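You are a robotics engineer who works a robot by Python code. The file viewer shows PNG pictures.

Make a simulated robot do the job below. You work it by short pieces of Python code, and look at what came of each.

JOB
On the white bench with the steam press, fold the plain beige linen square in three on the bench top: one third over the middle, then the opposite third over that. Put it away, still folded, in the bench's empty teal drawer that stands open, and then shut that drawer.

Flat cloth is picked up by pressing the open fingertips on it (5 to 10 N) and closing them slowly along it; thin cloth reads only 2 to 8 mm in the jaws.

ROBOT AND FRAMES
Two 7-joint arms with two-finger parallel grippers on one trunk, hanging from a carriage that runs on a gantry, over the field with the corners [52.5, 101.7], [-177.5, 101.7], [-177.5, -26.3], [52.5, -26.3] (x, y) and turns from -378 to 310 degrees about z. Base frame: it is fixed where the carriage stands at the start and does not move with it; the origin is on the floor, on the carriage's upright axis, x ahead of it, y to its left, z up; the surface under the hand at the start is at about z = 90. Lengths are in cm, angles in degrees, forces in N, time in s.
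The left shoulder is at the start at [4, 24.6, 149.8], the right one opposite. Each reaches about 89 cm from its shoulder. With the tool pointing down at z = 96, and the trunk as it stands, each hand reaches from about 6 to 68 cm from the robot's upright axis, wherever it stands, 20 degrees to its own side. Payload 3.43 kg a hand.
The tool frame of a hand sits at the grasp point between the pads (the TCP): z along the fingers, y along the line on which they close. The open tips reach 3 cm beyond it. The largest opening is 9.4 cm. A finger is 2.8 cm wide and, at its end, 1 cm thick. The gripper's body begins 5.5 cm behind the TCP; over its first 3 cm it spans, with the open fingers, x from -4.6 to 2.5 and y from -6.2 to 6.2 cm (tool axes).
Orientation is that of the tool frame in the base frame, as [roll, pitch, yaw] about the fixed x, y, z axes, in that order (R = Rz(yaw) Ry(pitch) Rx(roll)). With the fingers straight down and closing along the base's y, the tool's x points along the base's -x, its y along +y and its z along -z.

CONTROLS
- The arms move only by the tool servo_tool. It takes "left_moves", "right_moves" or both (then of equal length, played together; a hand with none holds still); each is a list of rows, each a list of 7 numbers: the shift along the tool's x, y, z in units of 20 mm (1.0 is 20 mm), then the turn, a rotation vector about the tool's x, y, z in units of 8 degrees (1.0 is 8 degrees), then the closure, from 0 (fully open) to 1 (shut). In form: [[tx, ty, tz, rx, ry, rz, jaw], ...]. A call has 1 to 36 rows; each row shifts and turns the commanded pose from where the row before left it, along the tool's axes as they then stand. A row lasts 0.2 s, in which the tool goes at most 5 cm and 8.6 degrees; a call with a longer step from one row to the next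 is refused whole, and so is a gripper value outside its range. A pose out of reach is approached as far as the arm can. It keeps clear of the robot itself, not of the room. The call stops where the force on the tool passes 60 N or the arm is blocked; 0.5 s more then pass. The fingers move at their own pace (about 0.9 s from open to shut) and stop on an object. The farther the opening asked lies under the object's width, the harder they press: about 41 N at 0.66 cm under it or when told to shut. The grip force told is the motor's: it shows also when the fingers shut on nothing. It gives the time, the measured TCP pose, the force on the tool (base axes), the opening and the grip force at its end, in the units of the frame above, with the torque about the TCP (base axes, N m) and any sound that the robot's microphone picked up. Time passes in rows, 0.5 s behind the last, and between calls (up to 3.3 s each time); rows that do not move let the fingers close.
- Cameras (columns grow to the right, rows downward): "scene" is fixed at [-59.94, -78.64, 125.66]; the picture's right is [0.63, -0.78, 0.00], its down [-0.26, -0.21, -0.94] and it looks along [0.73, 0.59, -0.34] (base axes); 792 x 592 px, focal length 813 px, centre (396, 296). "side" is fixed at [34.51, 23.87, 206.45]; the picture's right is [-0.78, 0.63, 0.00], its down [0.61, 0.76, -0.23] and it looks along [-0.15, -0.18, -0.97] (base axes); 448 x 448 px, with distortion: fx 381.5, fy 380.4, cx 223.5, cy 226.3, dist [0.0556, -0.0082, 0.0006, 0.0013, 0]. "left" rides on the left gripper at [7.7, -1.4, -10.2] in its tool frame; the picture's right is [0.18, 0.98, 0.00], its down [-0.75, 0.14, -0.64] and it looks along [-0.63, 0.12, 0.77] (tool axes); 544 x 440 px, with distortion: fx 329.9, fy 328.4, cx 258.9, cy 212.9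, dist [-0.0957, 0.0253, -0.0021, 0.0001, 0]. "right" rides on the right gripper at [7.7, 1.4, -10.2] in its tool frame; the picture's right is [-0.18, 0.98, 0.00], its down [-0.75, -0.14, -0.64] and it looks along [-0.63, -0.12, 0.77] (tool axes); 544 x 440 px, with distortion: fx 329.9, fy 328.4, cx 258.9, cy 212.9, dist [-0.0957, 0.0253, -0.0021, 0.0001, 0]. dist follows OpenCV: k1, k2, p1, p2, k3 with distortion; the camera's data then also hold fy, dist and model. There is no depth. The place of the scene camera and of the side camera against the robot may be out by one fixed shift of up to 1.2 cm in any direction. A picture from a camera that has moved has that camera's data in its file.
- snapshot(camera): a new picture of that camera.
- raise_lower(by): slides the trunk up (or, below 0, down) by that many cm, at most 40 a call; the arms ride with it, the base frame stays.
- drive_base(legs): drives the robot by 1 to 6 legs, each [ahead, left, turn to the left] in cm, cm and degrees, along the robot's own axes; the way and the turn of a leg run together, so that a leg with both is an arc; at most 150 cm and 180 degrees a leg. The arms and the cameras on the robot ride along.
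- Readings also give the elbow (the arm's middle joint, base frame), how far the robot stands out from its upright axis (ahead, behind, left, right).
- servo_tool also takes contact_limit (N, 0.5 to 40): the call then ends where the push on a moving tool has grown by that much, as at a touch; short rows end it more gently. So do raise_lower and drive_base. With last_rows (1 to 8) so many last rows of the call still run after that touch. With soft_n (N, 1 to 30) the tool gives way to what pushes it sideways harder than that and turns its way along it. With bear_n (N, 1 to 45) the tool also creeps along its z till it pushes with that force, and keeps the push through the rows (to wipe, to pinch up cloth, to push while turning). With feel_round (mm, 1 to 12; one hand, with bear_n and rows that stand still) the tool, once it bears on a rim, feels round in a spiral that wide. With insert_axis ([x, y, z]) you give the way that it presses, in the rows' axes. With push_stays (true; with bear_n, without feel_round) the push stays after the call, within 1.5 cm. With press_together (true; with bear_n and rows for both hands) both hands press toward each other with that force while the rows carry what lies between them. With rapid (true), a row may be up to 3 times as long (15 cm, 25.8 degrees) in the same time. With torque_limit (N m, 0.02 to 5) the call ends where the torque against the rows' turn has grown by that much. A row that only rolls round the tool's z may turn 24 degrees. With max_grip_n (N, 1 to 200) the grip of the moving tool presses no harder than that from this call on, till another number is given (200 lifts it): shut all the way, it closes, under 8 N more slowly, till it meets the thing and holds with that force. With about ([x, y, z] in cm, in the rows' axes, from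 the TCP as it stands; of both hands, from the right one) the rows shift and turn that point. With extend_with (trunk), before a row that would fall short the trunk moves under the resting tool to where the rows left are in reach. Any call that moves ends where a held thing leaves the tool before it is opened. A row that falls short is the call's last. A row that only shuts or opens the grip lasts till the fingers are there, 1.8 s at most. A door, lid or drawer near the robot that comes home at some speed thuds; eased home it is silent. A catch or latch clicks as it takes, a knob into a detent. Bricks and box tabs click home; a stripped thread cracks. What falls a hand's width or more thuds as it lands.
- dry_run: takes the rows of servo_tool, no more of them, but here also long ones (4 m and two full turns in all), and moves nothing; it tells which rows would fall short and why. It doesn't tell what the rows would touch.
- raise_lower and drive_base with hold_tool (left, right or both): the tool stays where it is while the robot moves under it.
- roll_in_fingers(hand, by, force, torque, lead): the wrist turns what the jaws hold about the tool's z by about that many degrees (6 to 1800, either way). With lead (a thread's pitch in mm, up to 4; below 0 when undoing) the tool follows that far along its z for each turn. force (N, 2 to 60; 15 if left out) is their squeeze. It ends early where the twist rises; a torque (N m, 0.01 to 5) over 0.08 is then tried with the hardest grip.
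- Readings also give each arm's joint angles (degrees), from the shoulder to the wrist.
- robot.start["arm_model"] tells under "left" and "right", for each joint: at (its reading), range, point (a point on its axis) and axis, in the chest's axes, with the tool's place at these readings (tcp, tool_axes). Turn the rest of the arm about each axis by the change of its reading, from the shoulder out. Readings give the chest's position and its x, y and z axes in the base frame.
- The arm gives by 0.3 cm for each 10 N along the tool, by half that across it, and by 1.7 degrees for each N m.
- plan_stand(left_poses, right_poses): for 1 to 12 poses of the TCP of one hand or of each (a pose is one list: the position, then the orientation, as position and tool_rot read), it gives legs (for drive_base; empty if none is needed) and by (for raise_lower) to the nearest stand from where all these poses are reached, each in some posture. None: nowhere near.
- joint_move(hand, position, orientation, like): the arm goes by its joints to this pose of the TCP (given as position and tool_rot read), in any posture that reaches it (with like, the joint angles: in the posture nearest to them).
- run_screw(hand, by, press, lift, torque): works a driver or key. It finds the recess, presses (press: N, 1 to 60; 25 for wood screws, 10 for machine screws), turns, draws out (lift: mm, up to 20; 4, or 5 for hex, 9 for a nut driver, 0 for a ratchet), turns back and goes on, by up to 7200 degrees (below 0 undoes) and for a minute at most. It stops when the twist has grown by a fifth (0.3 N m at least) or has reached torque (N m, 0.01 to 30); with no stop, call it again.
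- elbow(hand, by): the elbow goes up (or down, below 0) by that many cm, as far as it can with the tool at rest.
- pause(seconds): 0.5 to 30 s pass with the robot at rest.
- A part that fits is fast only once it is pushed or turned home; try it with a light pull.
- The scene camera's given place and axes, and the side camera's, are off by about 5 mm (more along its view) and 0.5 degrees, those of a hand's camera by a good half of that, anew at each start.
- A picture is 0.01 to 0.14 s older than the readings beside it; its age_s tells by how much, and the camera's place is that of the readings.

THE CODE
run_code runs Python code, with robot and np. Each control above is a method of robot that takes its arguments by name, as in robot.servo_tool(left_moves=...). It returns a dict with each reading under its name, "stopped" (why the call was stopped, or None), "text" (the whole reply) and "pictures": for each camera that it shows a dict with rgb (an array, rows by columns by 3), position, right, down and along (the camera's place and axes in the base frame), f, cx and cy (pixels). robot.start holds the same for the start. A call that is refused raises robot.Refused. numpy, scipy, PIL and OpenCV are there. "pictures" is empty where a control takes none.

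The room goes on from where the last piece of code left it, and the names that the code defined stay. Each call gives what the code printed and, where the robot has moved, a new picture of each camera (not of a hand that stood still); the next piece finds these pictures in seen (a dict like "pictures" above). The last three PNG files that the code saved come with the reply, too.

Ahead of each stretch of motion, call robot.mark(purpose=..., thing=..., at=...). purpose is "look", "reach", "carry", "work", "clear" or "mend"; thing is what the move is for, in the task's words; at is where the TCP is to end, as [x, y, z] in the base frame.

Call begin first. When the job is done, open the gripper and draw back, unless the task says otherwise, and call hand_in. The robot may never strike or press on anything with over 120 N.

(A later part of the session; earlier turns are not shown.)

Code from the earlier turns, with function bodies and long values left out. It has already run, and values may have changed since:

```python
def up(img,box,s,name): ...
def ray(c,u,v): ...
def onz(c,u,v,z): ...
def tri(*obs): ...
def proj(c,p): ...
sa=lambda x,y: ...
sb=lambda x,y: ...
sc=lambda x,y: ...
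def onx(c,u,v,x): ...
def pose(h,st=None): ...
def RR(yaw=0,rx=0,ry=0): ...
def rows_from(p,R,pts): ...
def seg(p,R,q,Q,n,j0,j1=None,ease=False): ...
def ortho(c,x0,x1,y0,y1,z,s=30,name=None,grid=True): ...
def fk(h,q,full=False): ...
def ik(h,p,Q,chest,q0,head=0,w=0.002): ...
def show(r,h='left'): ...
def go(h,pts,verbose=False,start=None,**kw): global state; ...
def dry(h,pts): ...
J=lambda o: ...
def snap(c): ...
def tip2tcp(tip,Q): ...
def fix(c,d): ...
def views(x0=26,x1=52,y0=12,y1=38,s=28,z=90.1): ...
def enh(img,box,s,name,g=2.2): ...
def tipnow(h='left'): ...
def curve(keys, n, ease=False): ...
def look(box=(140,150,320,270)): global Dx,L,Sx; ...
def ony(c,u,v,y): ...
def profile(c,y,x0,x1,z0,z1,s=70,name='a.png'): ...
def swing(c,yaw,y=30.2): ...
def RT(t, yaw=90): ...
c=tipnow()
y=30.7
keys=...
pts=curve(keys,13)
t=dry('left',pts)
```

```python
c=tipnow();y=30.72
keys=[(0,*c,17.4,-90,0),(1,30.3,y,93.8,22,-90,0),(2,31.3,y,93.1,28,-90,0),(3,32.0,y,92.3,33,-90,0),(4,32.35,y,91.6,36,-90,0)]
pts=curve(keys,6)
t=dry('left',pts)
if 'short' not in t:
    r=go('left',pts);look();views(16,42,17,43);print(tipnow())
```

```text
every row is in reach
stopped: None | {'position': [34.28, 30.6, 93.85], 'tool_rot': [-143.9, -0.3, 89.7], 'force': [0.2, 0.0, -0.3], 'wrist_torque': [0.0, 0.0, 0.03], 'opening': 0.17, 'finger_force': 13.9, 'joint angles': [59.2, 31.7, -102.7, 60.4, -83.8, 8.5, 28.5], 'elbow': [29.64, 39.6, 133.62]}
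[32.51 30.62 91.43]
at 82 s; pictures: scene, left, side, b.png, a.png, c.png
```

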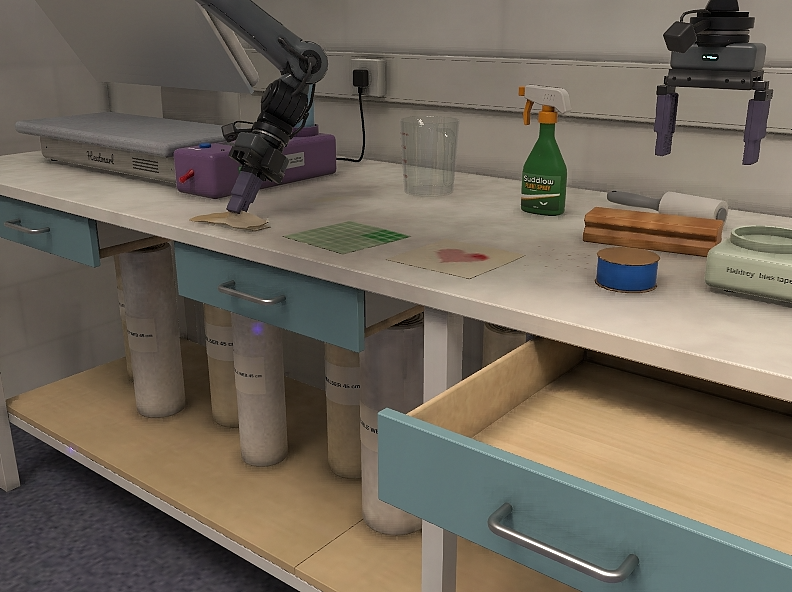

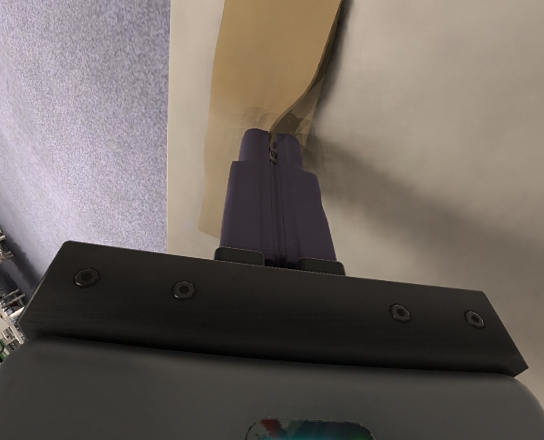

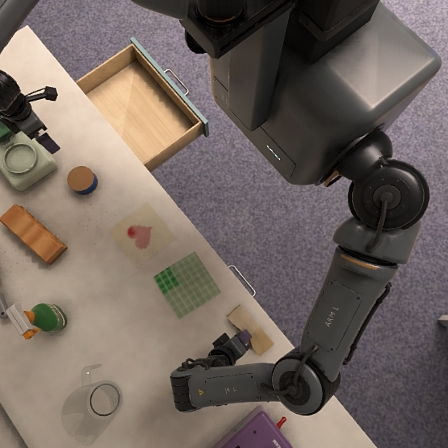

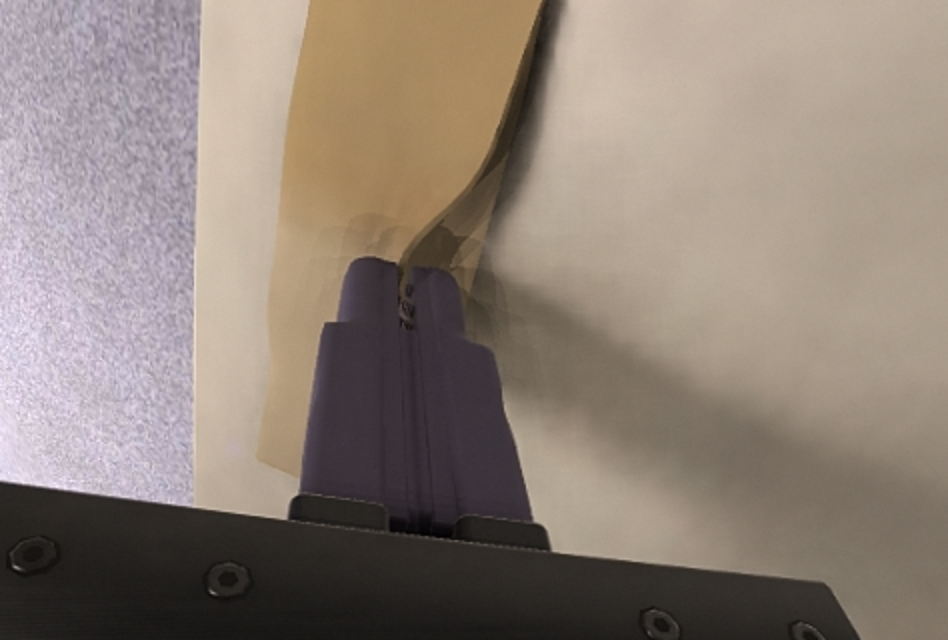

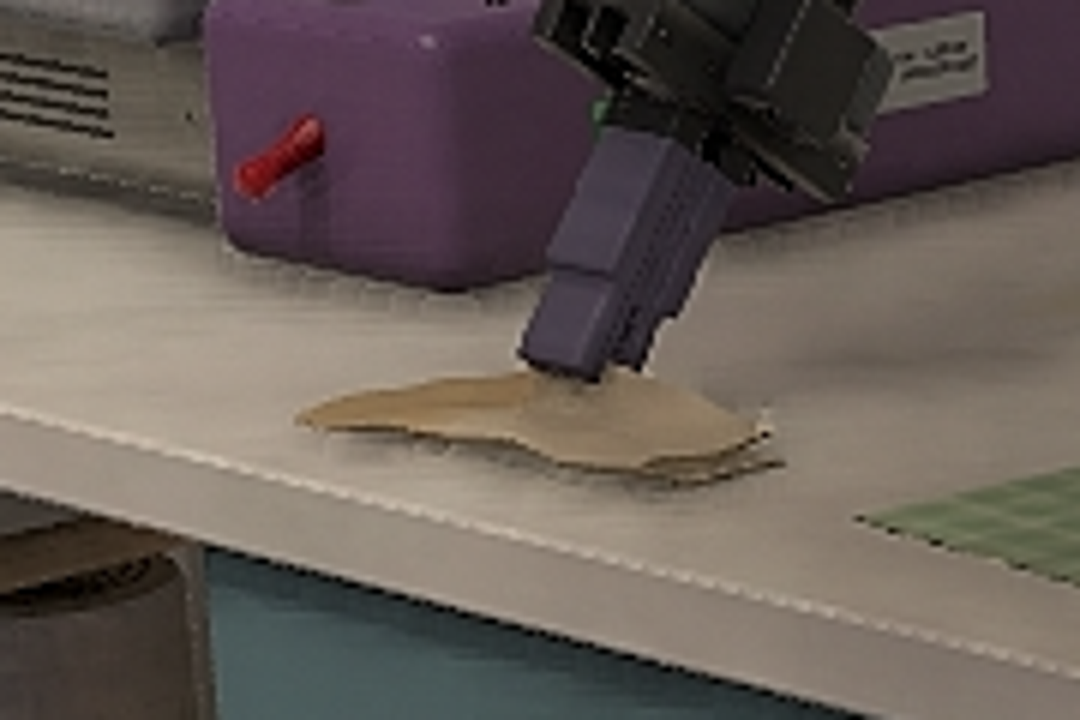

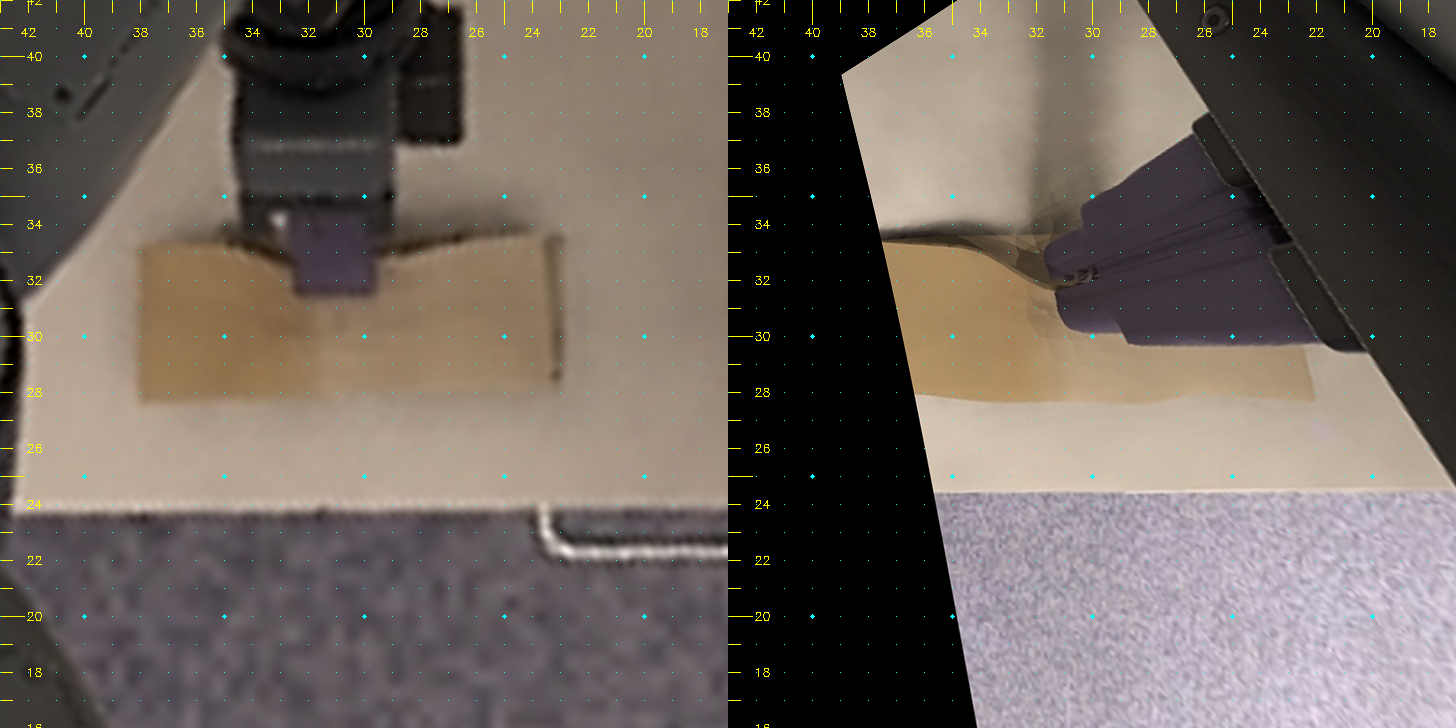

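```python
robot.mark(purpose='clear',thing='let go of the second flap of the beige linen square',at=[33.5,30.6,98])
c=tipnow();y=30.62
keys=[(0,*c,36,-90,0),(1,32.55,y,91.5,36,-90,0.8),(2,32.7,y,91.6,36,-90,1.3),(3,33.2,y,91.65,36,-90,1.3),(4,34.0,y,91.7,35,-90,1.3),(5,34.9,y,91.9,32,-90,1.3),(6,35.4,y,92.7,26,-90,1.4),(7,35.2,y,93.7,18,-90,1.6),(8,34.4,y,94.6,10,-90,1.8),(9,33.4,y,95.0,3,-90,2.0),(10,32.8,y,95.0,0,-90,2.0)]
pts=curve(keys,10)
t=dry('left',pts)
if 'short' not in t:
    r=go('left',pts);look();views(16,42,17,43);print(tipnow())
```

```text
every row is in reach
stopped: None | {'position': [32.53, 30.69, 98.01], 'tool_rot': [179.8, 0.2, 90.1], 'force': [-0.1, -0.5, 0.2], 'wrist_torque': [-0.02, -0.02, 0.0], 'opening': 1.98, 'finger_force': 0.1, 'joint angles': [66.9, 59.0, -112.0, 110.3, -52.9, -24.6, 45.3], 'elbow': [21.84, 52.08, 140.92]}
[32.54 30.68 95.01]
at 85 s; pictures: scene, left, side, b.png, a.png, c.png
```

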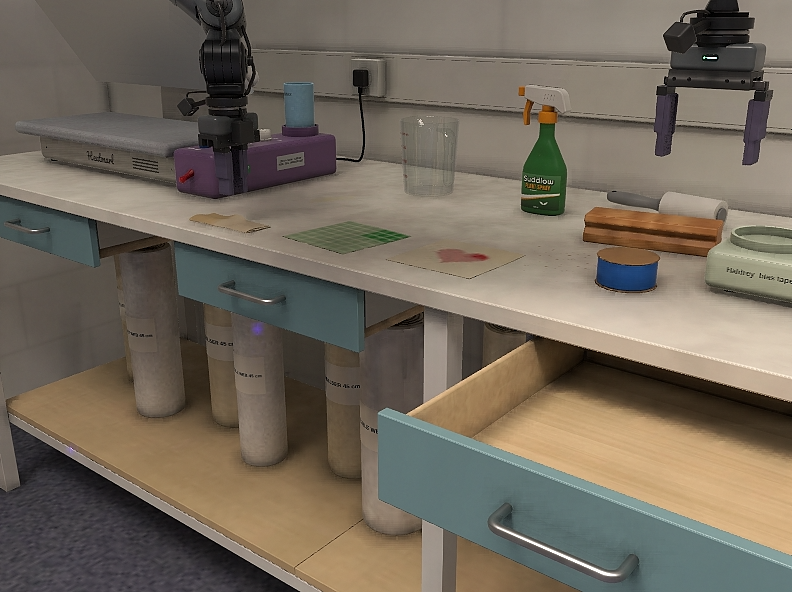

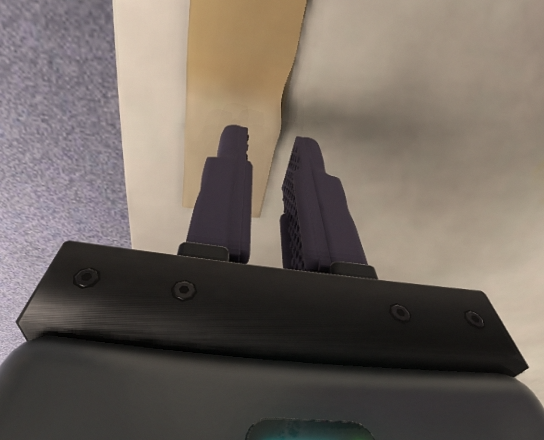

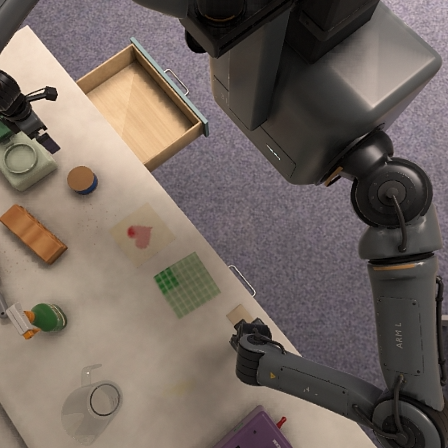

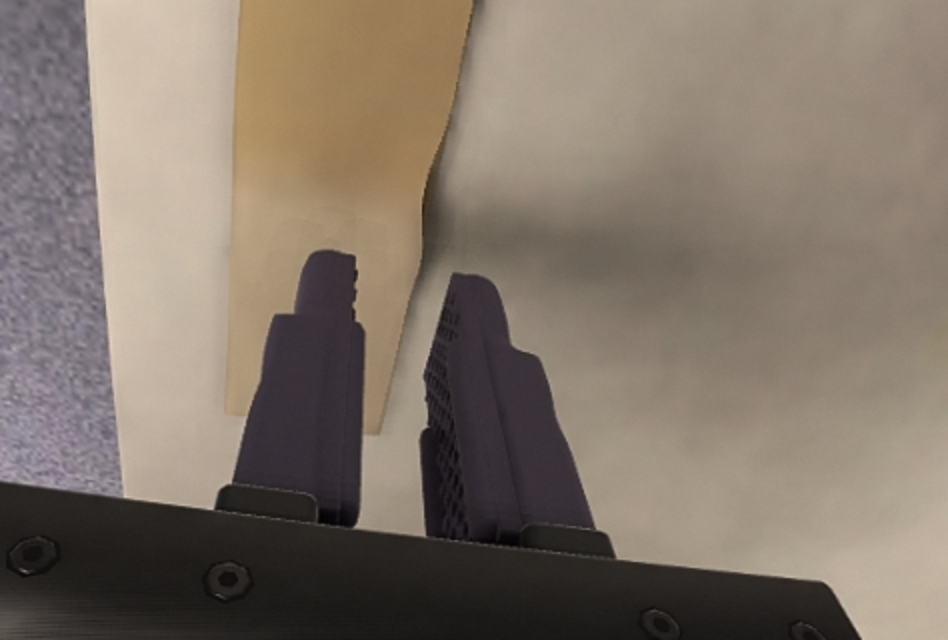

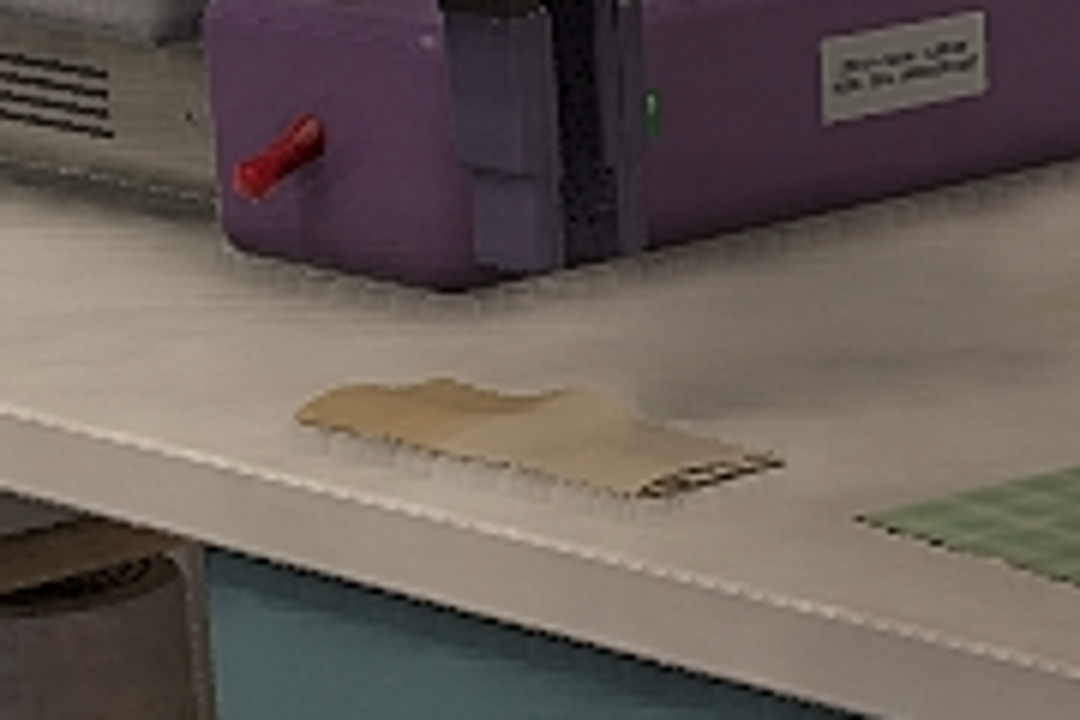

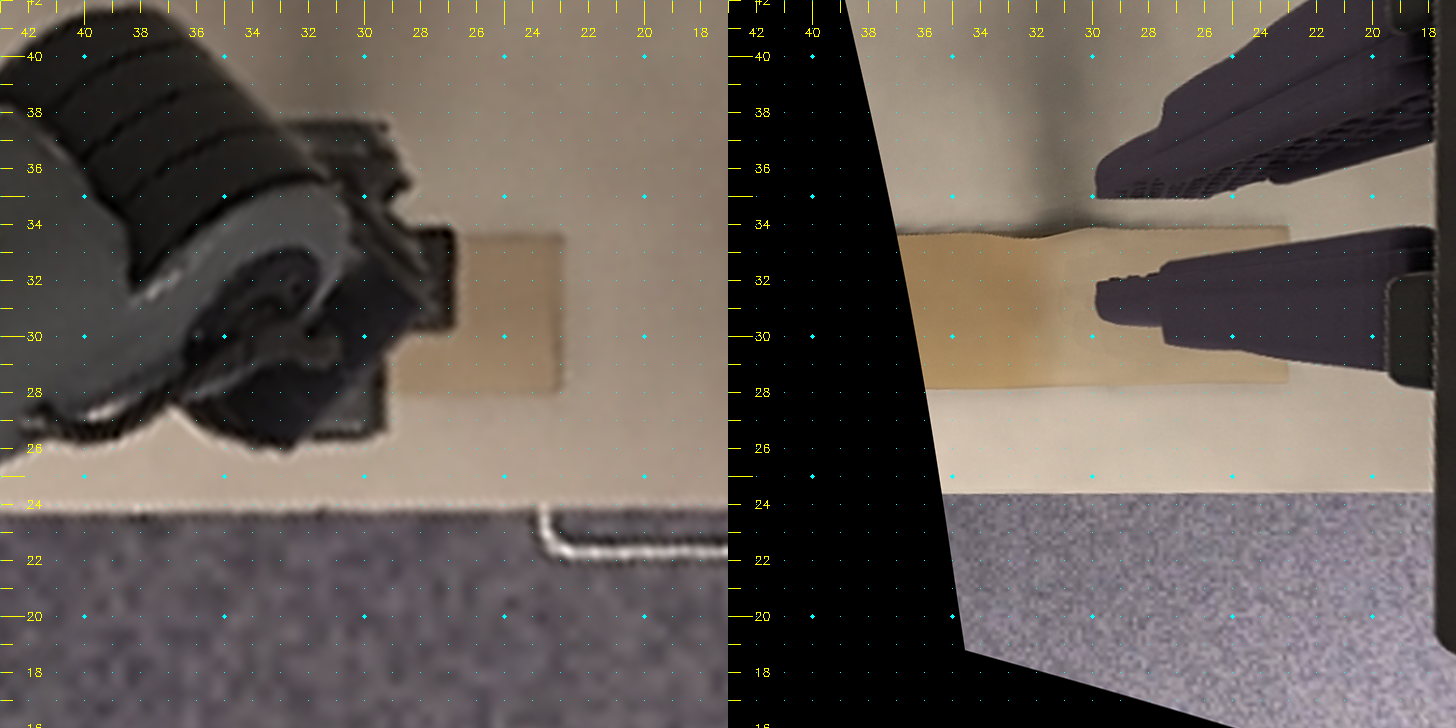

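```python
robot.mark(purpose='reach',thing='folded beige linen square',at=[31.1,30.5,93.5])
c=tipnow();y=30.5
pts=curve([(0,*c,0,-90,2.0),(1,31.6,y,93.4,0,-90,1.8),(2,31.15,y,91.9,0,-90,1.8),(3,31.1,y,91.0,0,-90,1.8)],4)
r=go('left',pts);print(tipnow())
robot.mark(purpose='work',thing='slide the folded linen square until its fold juts over the bench edge',at=[25.4,30.5,93.5])
p,R=pose('left');c=tipnow()
pts=[(p,R,J(1.8))]*5+curve([(0,*c,0,-90,1.8),(1,c[0]-2,y,c[2],0,-90,1.8)],4)
r=go('left',pts,bear_n=3.5);look();views(16,42,17,43);print(tipnow())
```

```text
stopped: None | {'position': [31.22, 30.43, 94.15], 'tool_rot': [-179.8, -0.2, 90.1], 'force': [-0.7, 0.2, 0.0], 'wrist_torque': [0.01, 0.0, 0.0], 'opening': 1.78, 'finger_force': 0.1, 'joint angles': [63.2, 55.9, -114.8, 105.8, -47.0, -26.0, 43.2], 'elbow': [22.48, 51.06, 139.02]}
[31.21 30.44 91.15]
stopped: None | {'position': [29.27, 30.53, 93.27], 'tool_rot': [179.7, 0.2, 90.0], 'force': [1.2, -0.9, 0.6], 'wrist_torque': [-0.02, -0.03, 0.02], 'opening': 1.76, 'finger_force': 0.3, 'joint angles': [60.9, 57.2, -115.5, 107.1, -43.6, -28.0, 41.5], 'elbow': [21.21, 51.53, 138.39]}
[29.29 30.52 90.27]
at 88 s; pictures: scene, left, side, b.png, a.png, c.png
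```

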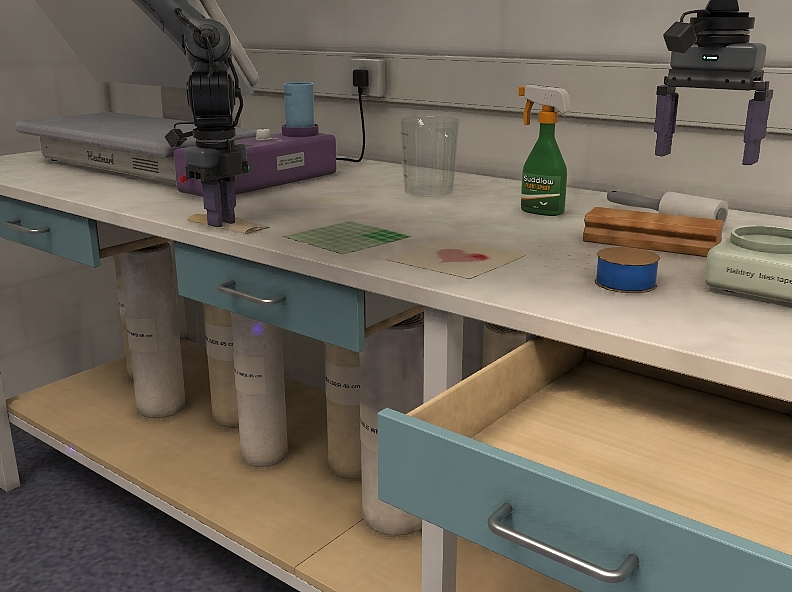

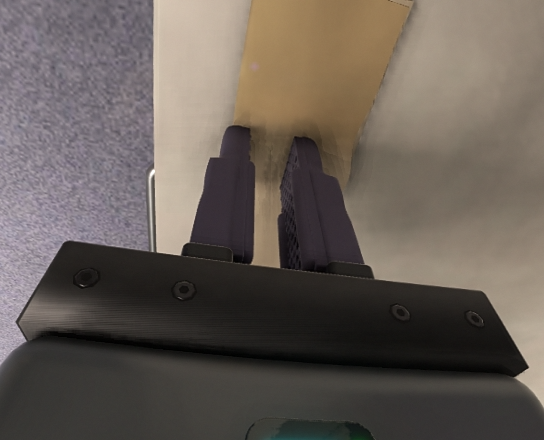

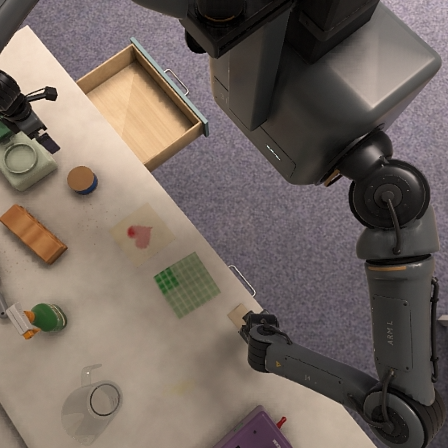

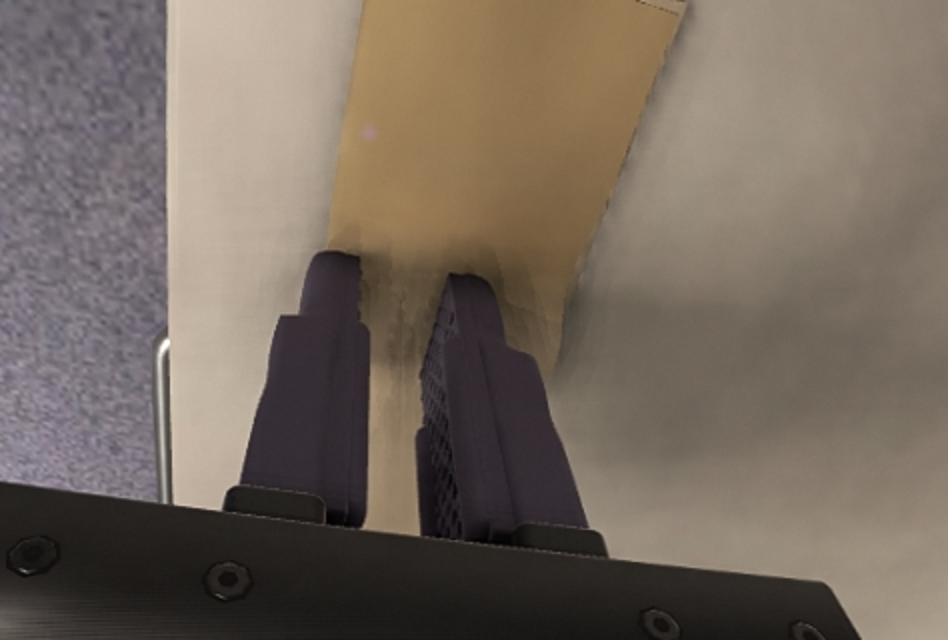

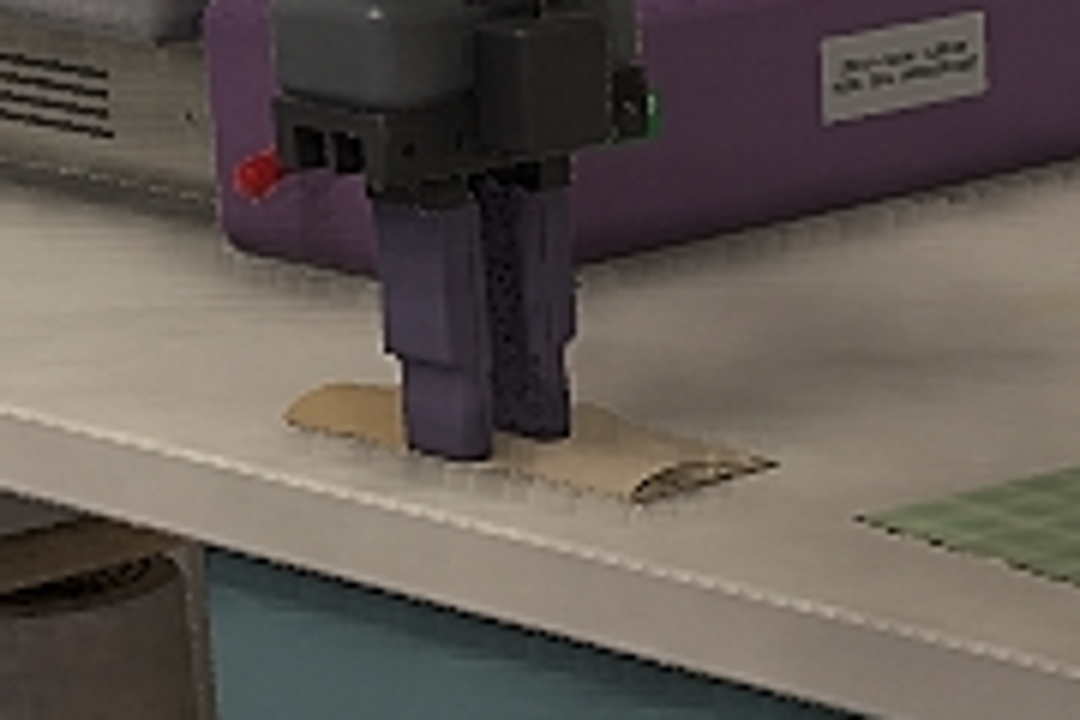

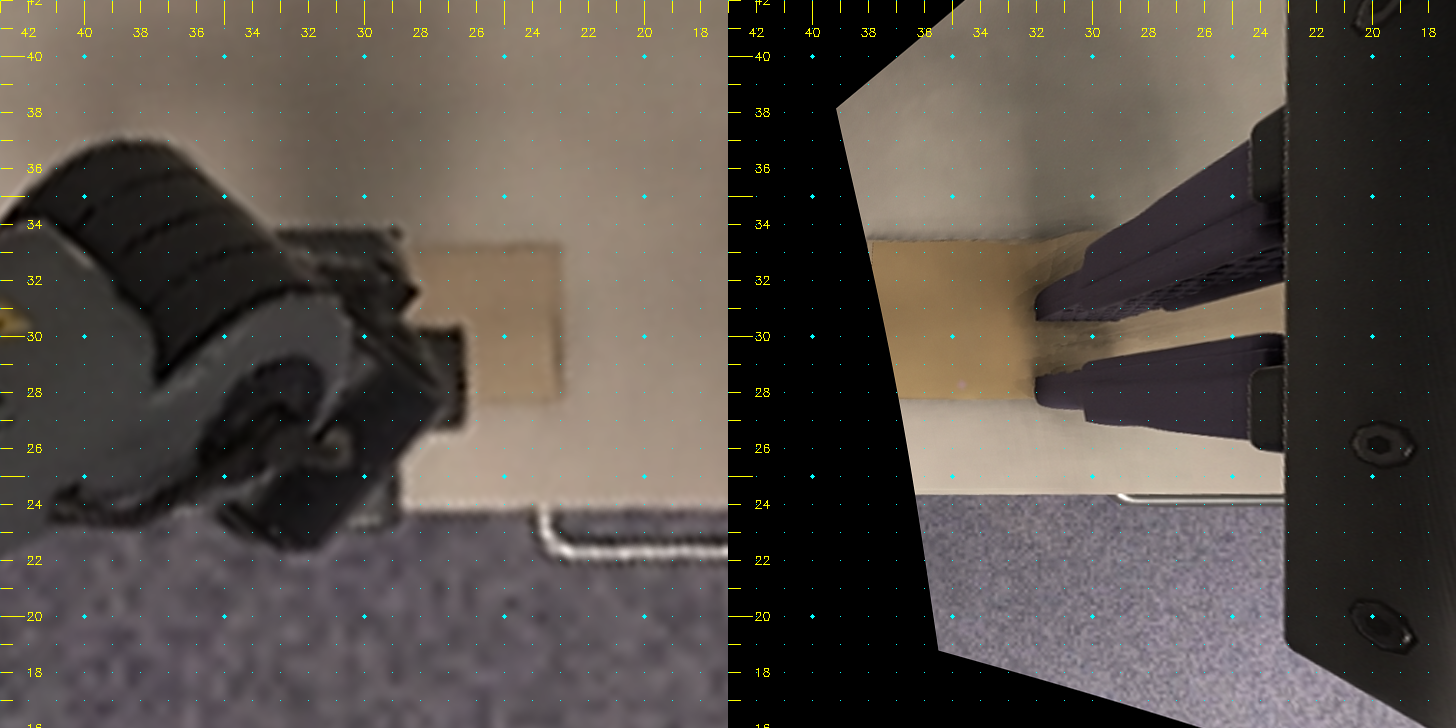

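```python
p,R=pose('left');c=tipnow()
pts=[(p,R,J(1.8))]*4+curve([(0,*c,0,-90,1.8),(1,c[0]-3,y,c[2],0,-90,1.8)],6,ease=True)
r=go('left',pts,bear_n=4,push_stays=True);look();views(16,42,17,43);print(tipnow())
```

```text
stopped: None | {'position': [26.25, 30.67, 93.25], 'tool_rot': [179.9, -0.2, 90.0], 'force': [0.8, -0.2, 4.0], 'wrist_torque': [-0.02, -0.07, -0.02], 'opening': 1.76, 'finger_force': 0.2, 'joint angles': [58.9, 59.3, -116.4, 110.8, -42.0, -31.7, 41.3], 'elbow': [20.27, 52.16, 138.23]}
[26.26 30.68 90.25]
at 91 s; pictures: scene, left, side, b.png, a.png, c.png
```

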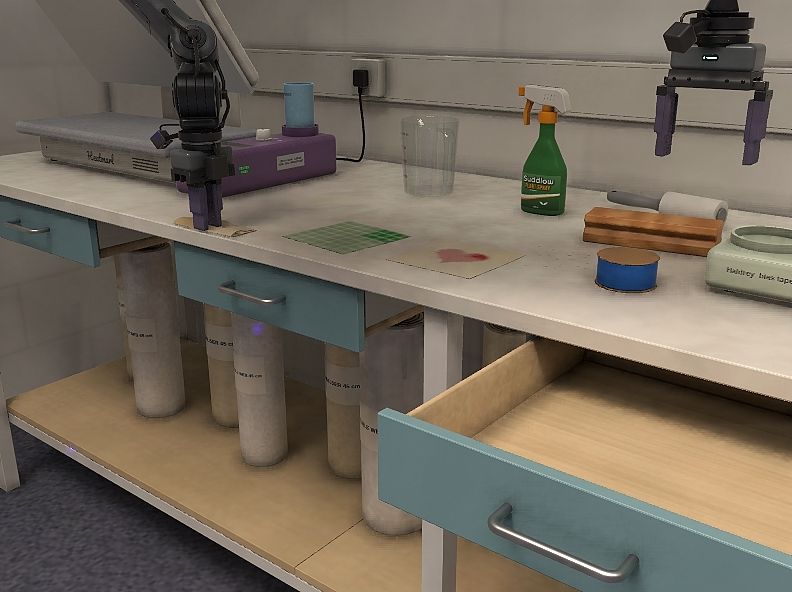

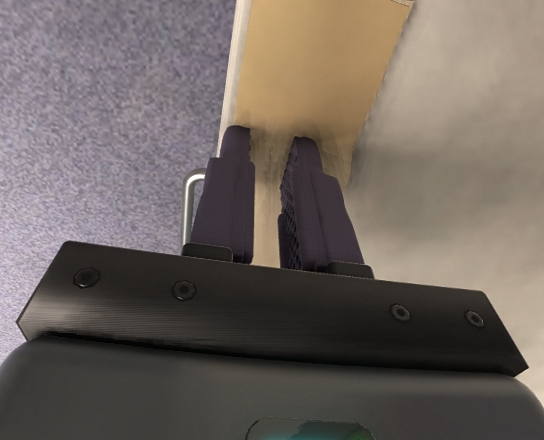

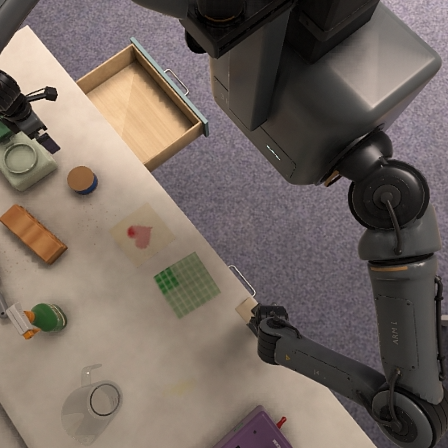

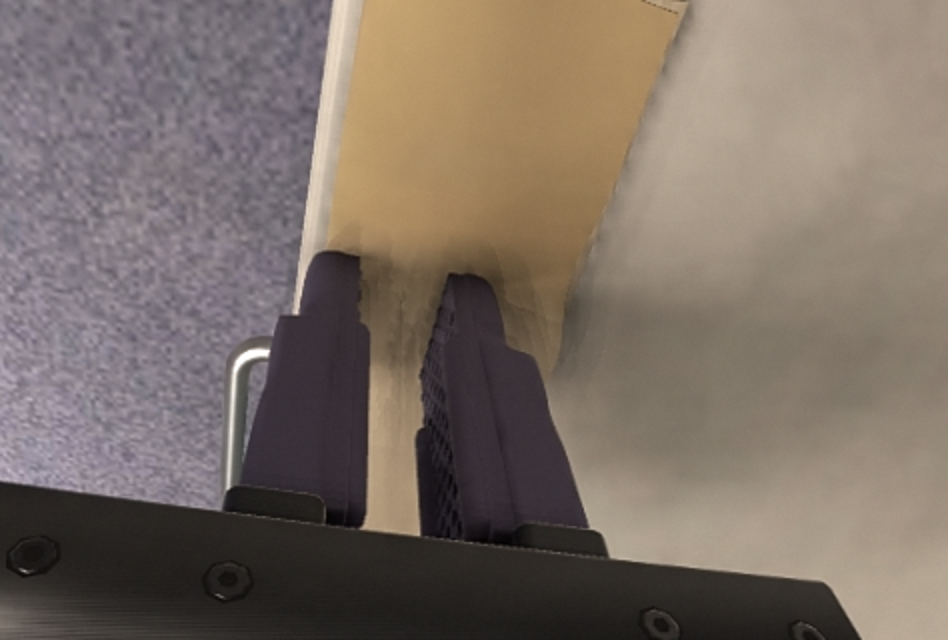

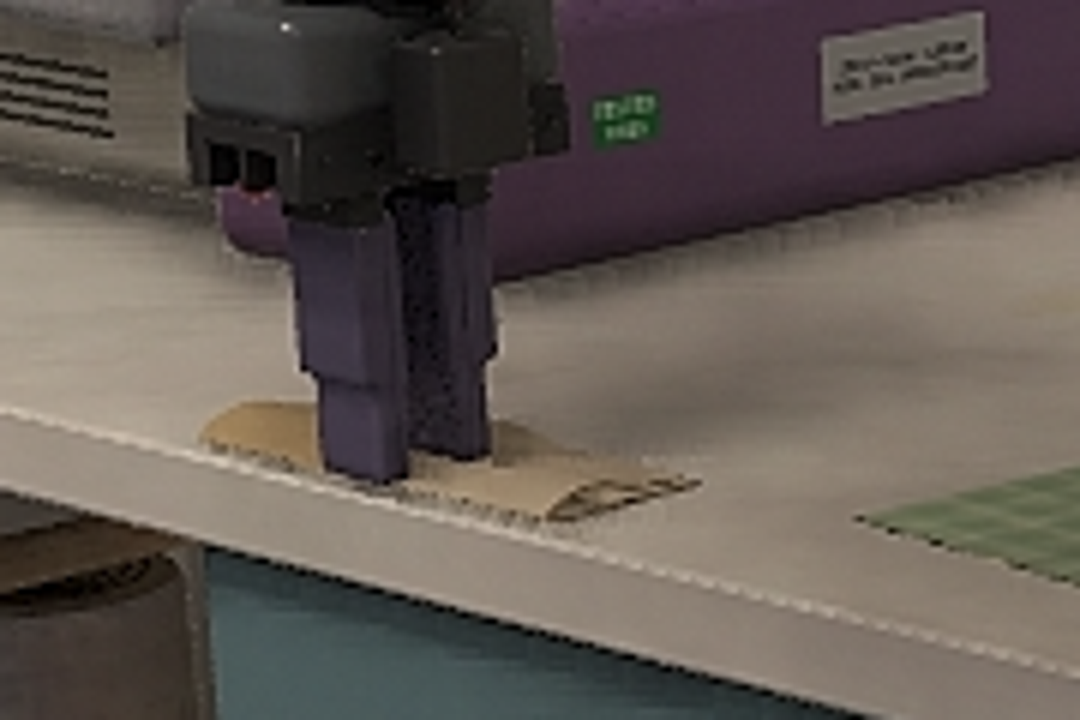

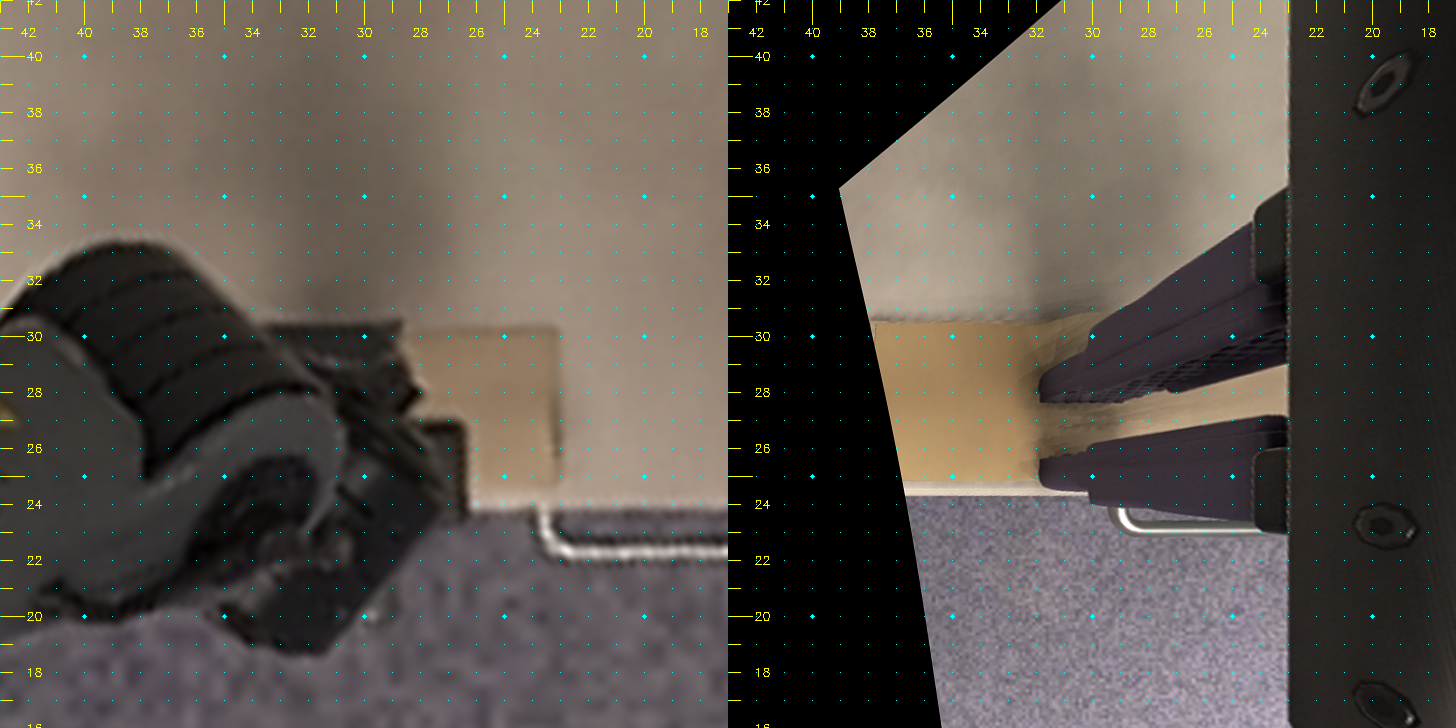

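```python
p,R=pose('left');c=tipnow()
pts=curve([(0,*c,0,-90,1.8),(1,c[0]-2.4,c[1],c[2],0,-90,1.8)],6,ease=True)
r=go('left',pts,bear_n=3.5);look();views(16,42,17,43);print(tipnow())
```

```text
stopped: None | {'position': [23.92, 30.6, 93.21], 'tool_rot': [-180.0, 0.1, 90.1], 'force': [1.6, -1.2, 5.0], 'wrist_torque': [-0.02, -0.11, 0.02], 'opening': 1.77, 'finger_force': 0.9, 'joint angles': [57.1, 61.2, -117.1, 113.3, -39.8, -33.9, 40.1], 'elbow': [18.74, 52.74, 138.81]}
[23.92 30.59 90.21]
at 93 s; pictures: scene, left, side, b.png, a.png, c.png
```

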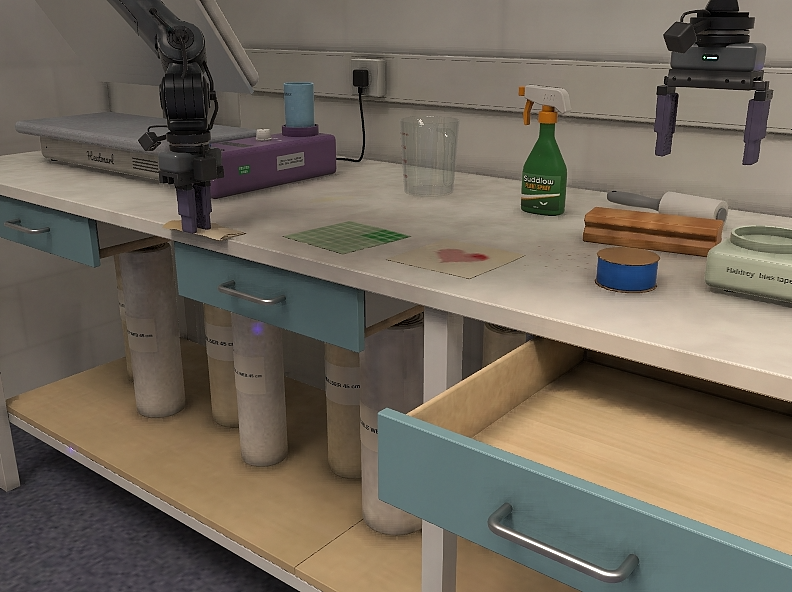

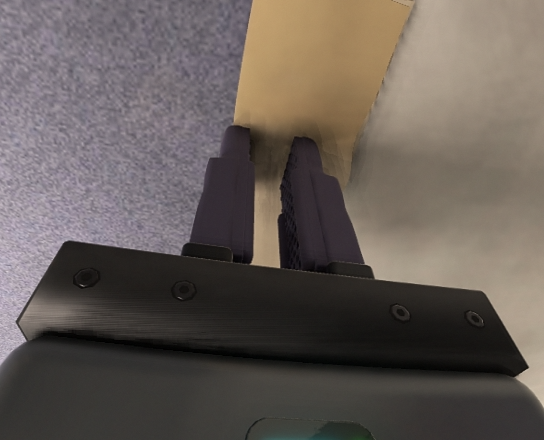

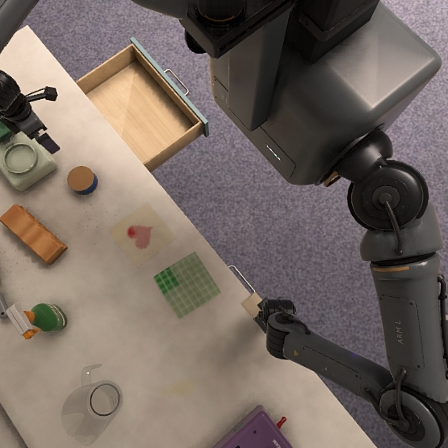

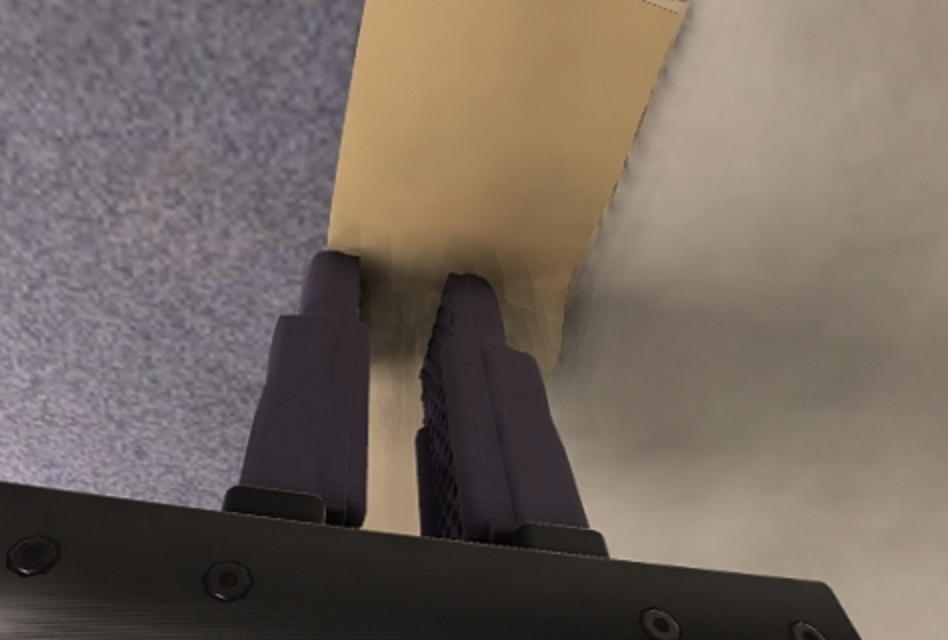

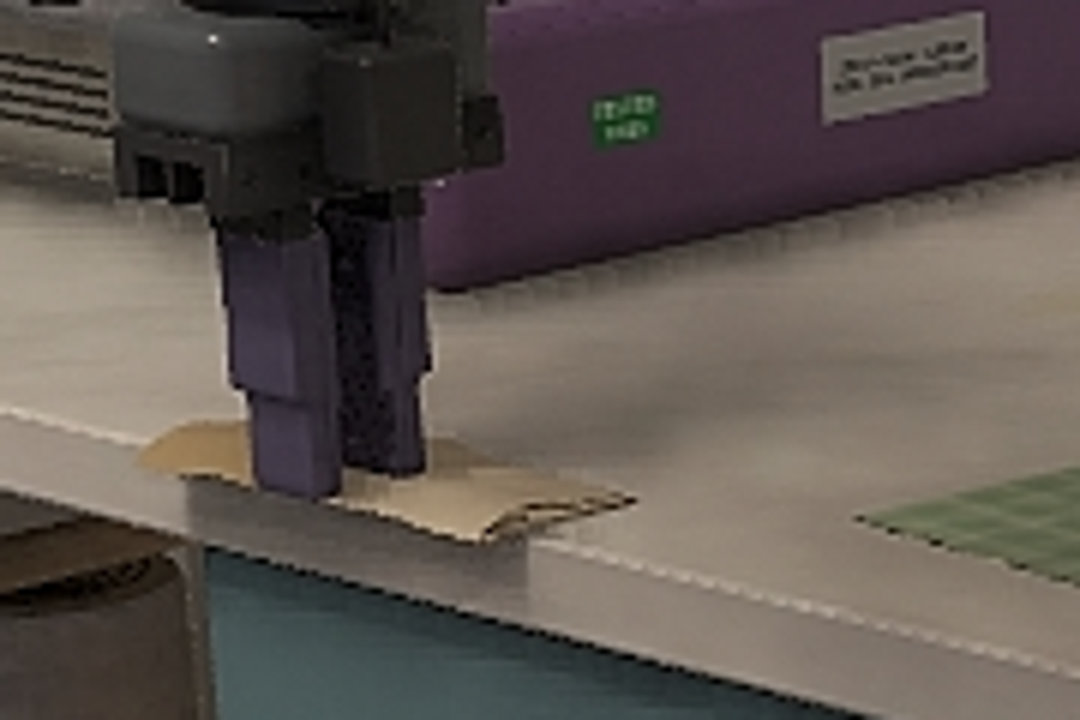

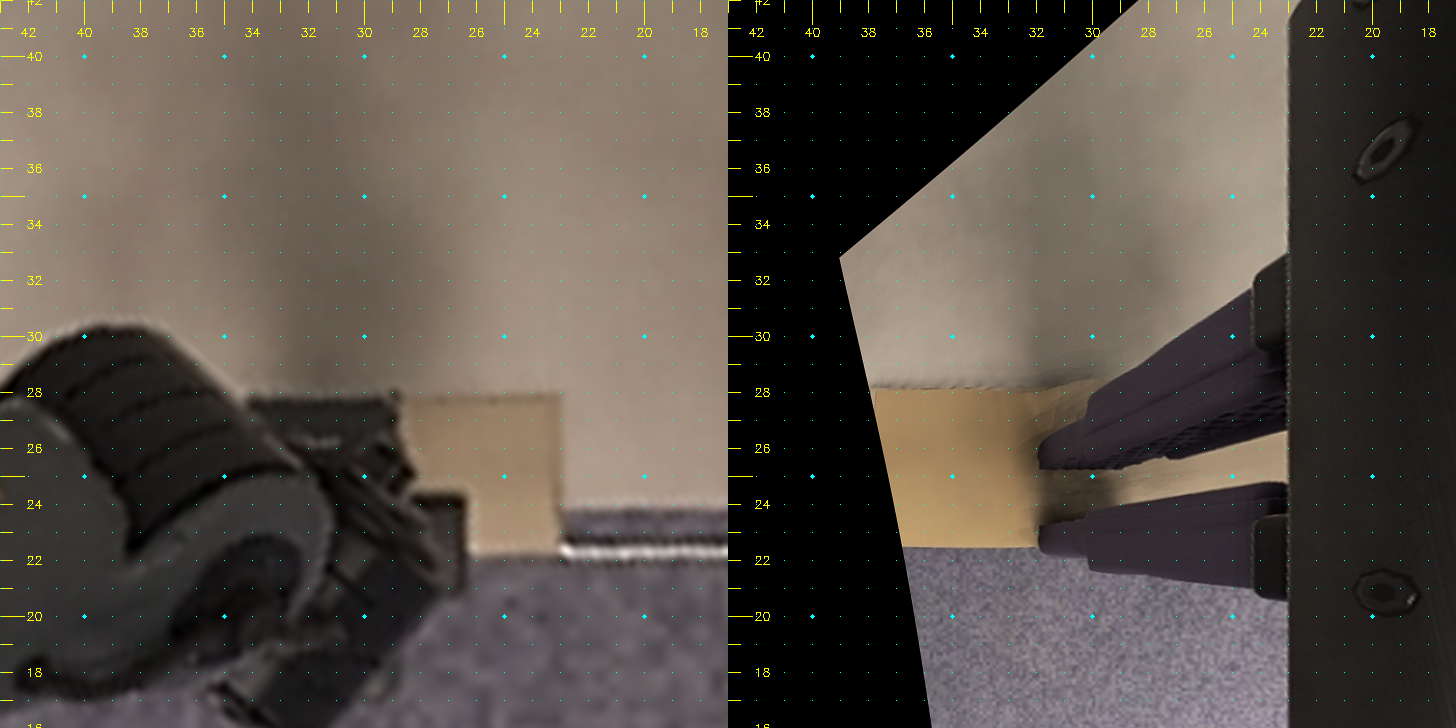

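```python
c=tipnow();y=30.5
keys=[(0,*c,0,-90,1.8),(1.5,23.85,30.55,91.8,-2,-90,1.8),(3,23.3,y,92.9,-12,-90,2.6),(5,22.2,y,93.5,-25,-90,3.6),(7,21.2,y,93.4,-38,-90,4),(9,20.5,y,92.8,-51,-90,4),(11,20.5,y,92.0,-61,-90,4),(12.5,21.3,y,91.4,-65,-90,4),(14,22.3,y,90.95,-65,-90,4)]
pts=curve(keys,14)
t=dry('left',pts)
if 'short' not in t:
    robot.mark(purpose='reach',thing='jutting fold of the folded beige linen square',at=[20.9,30.5,91.7])
    r=go('left',pts);look();views(16,42,17,43);print(tipnow())
```

```text
every row is in reach
stopped: None | {'position': [19.51, 30.45, 91.9], 'tool_rot': [115.3, 0.1, 89.6], 'force': [-0.5, 0.0, 0.2], 'wrist_torque': [-0.02, -0.04, -0.01], 'opening': 3.99, 'finger_force': 0.1, 'joint angles': [-8.8, 48.7, -93.2, 90.0, 80.4, -10.6, -40.3], 'elbow': [0.17, 48.11, 125.58]}
[22.22 30.43 90.62]
at 96 s; pictures: scene, left, side, b.png, a.png, c.png
```

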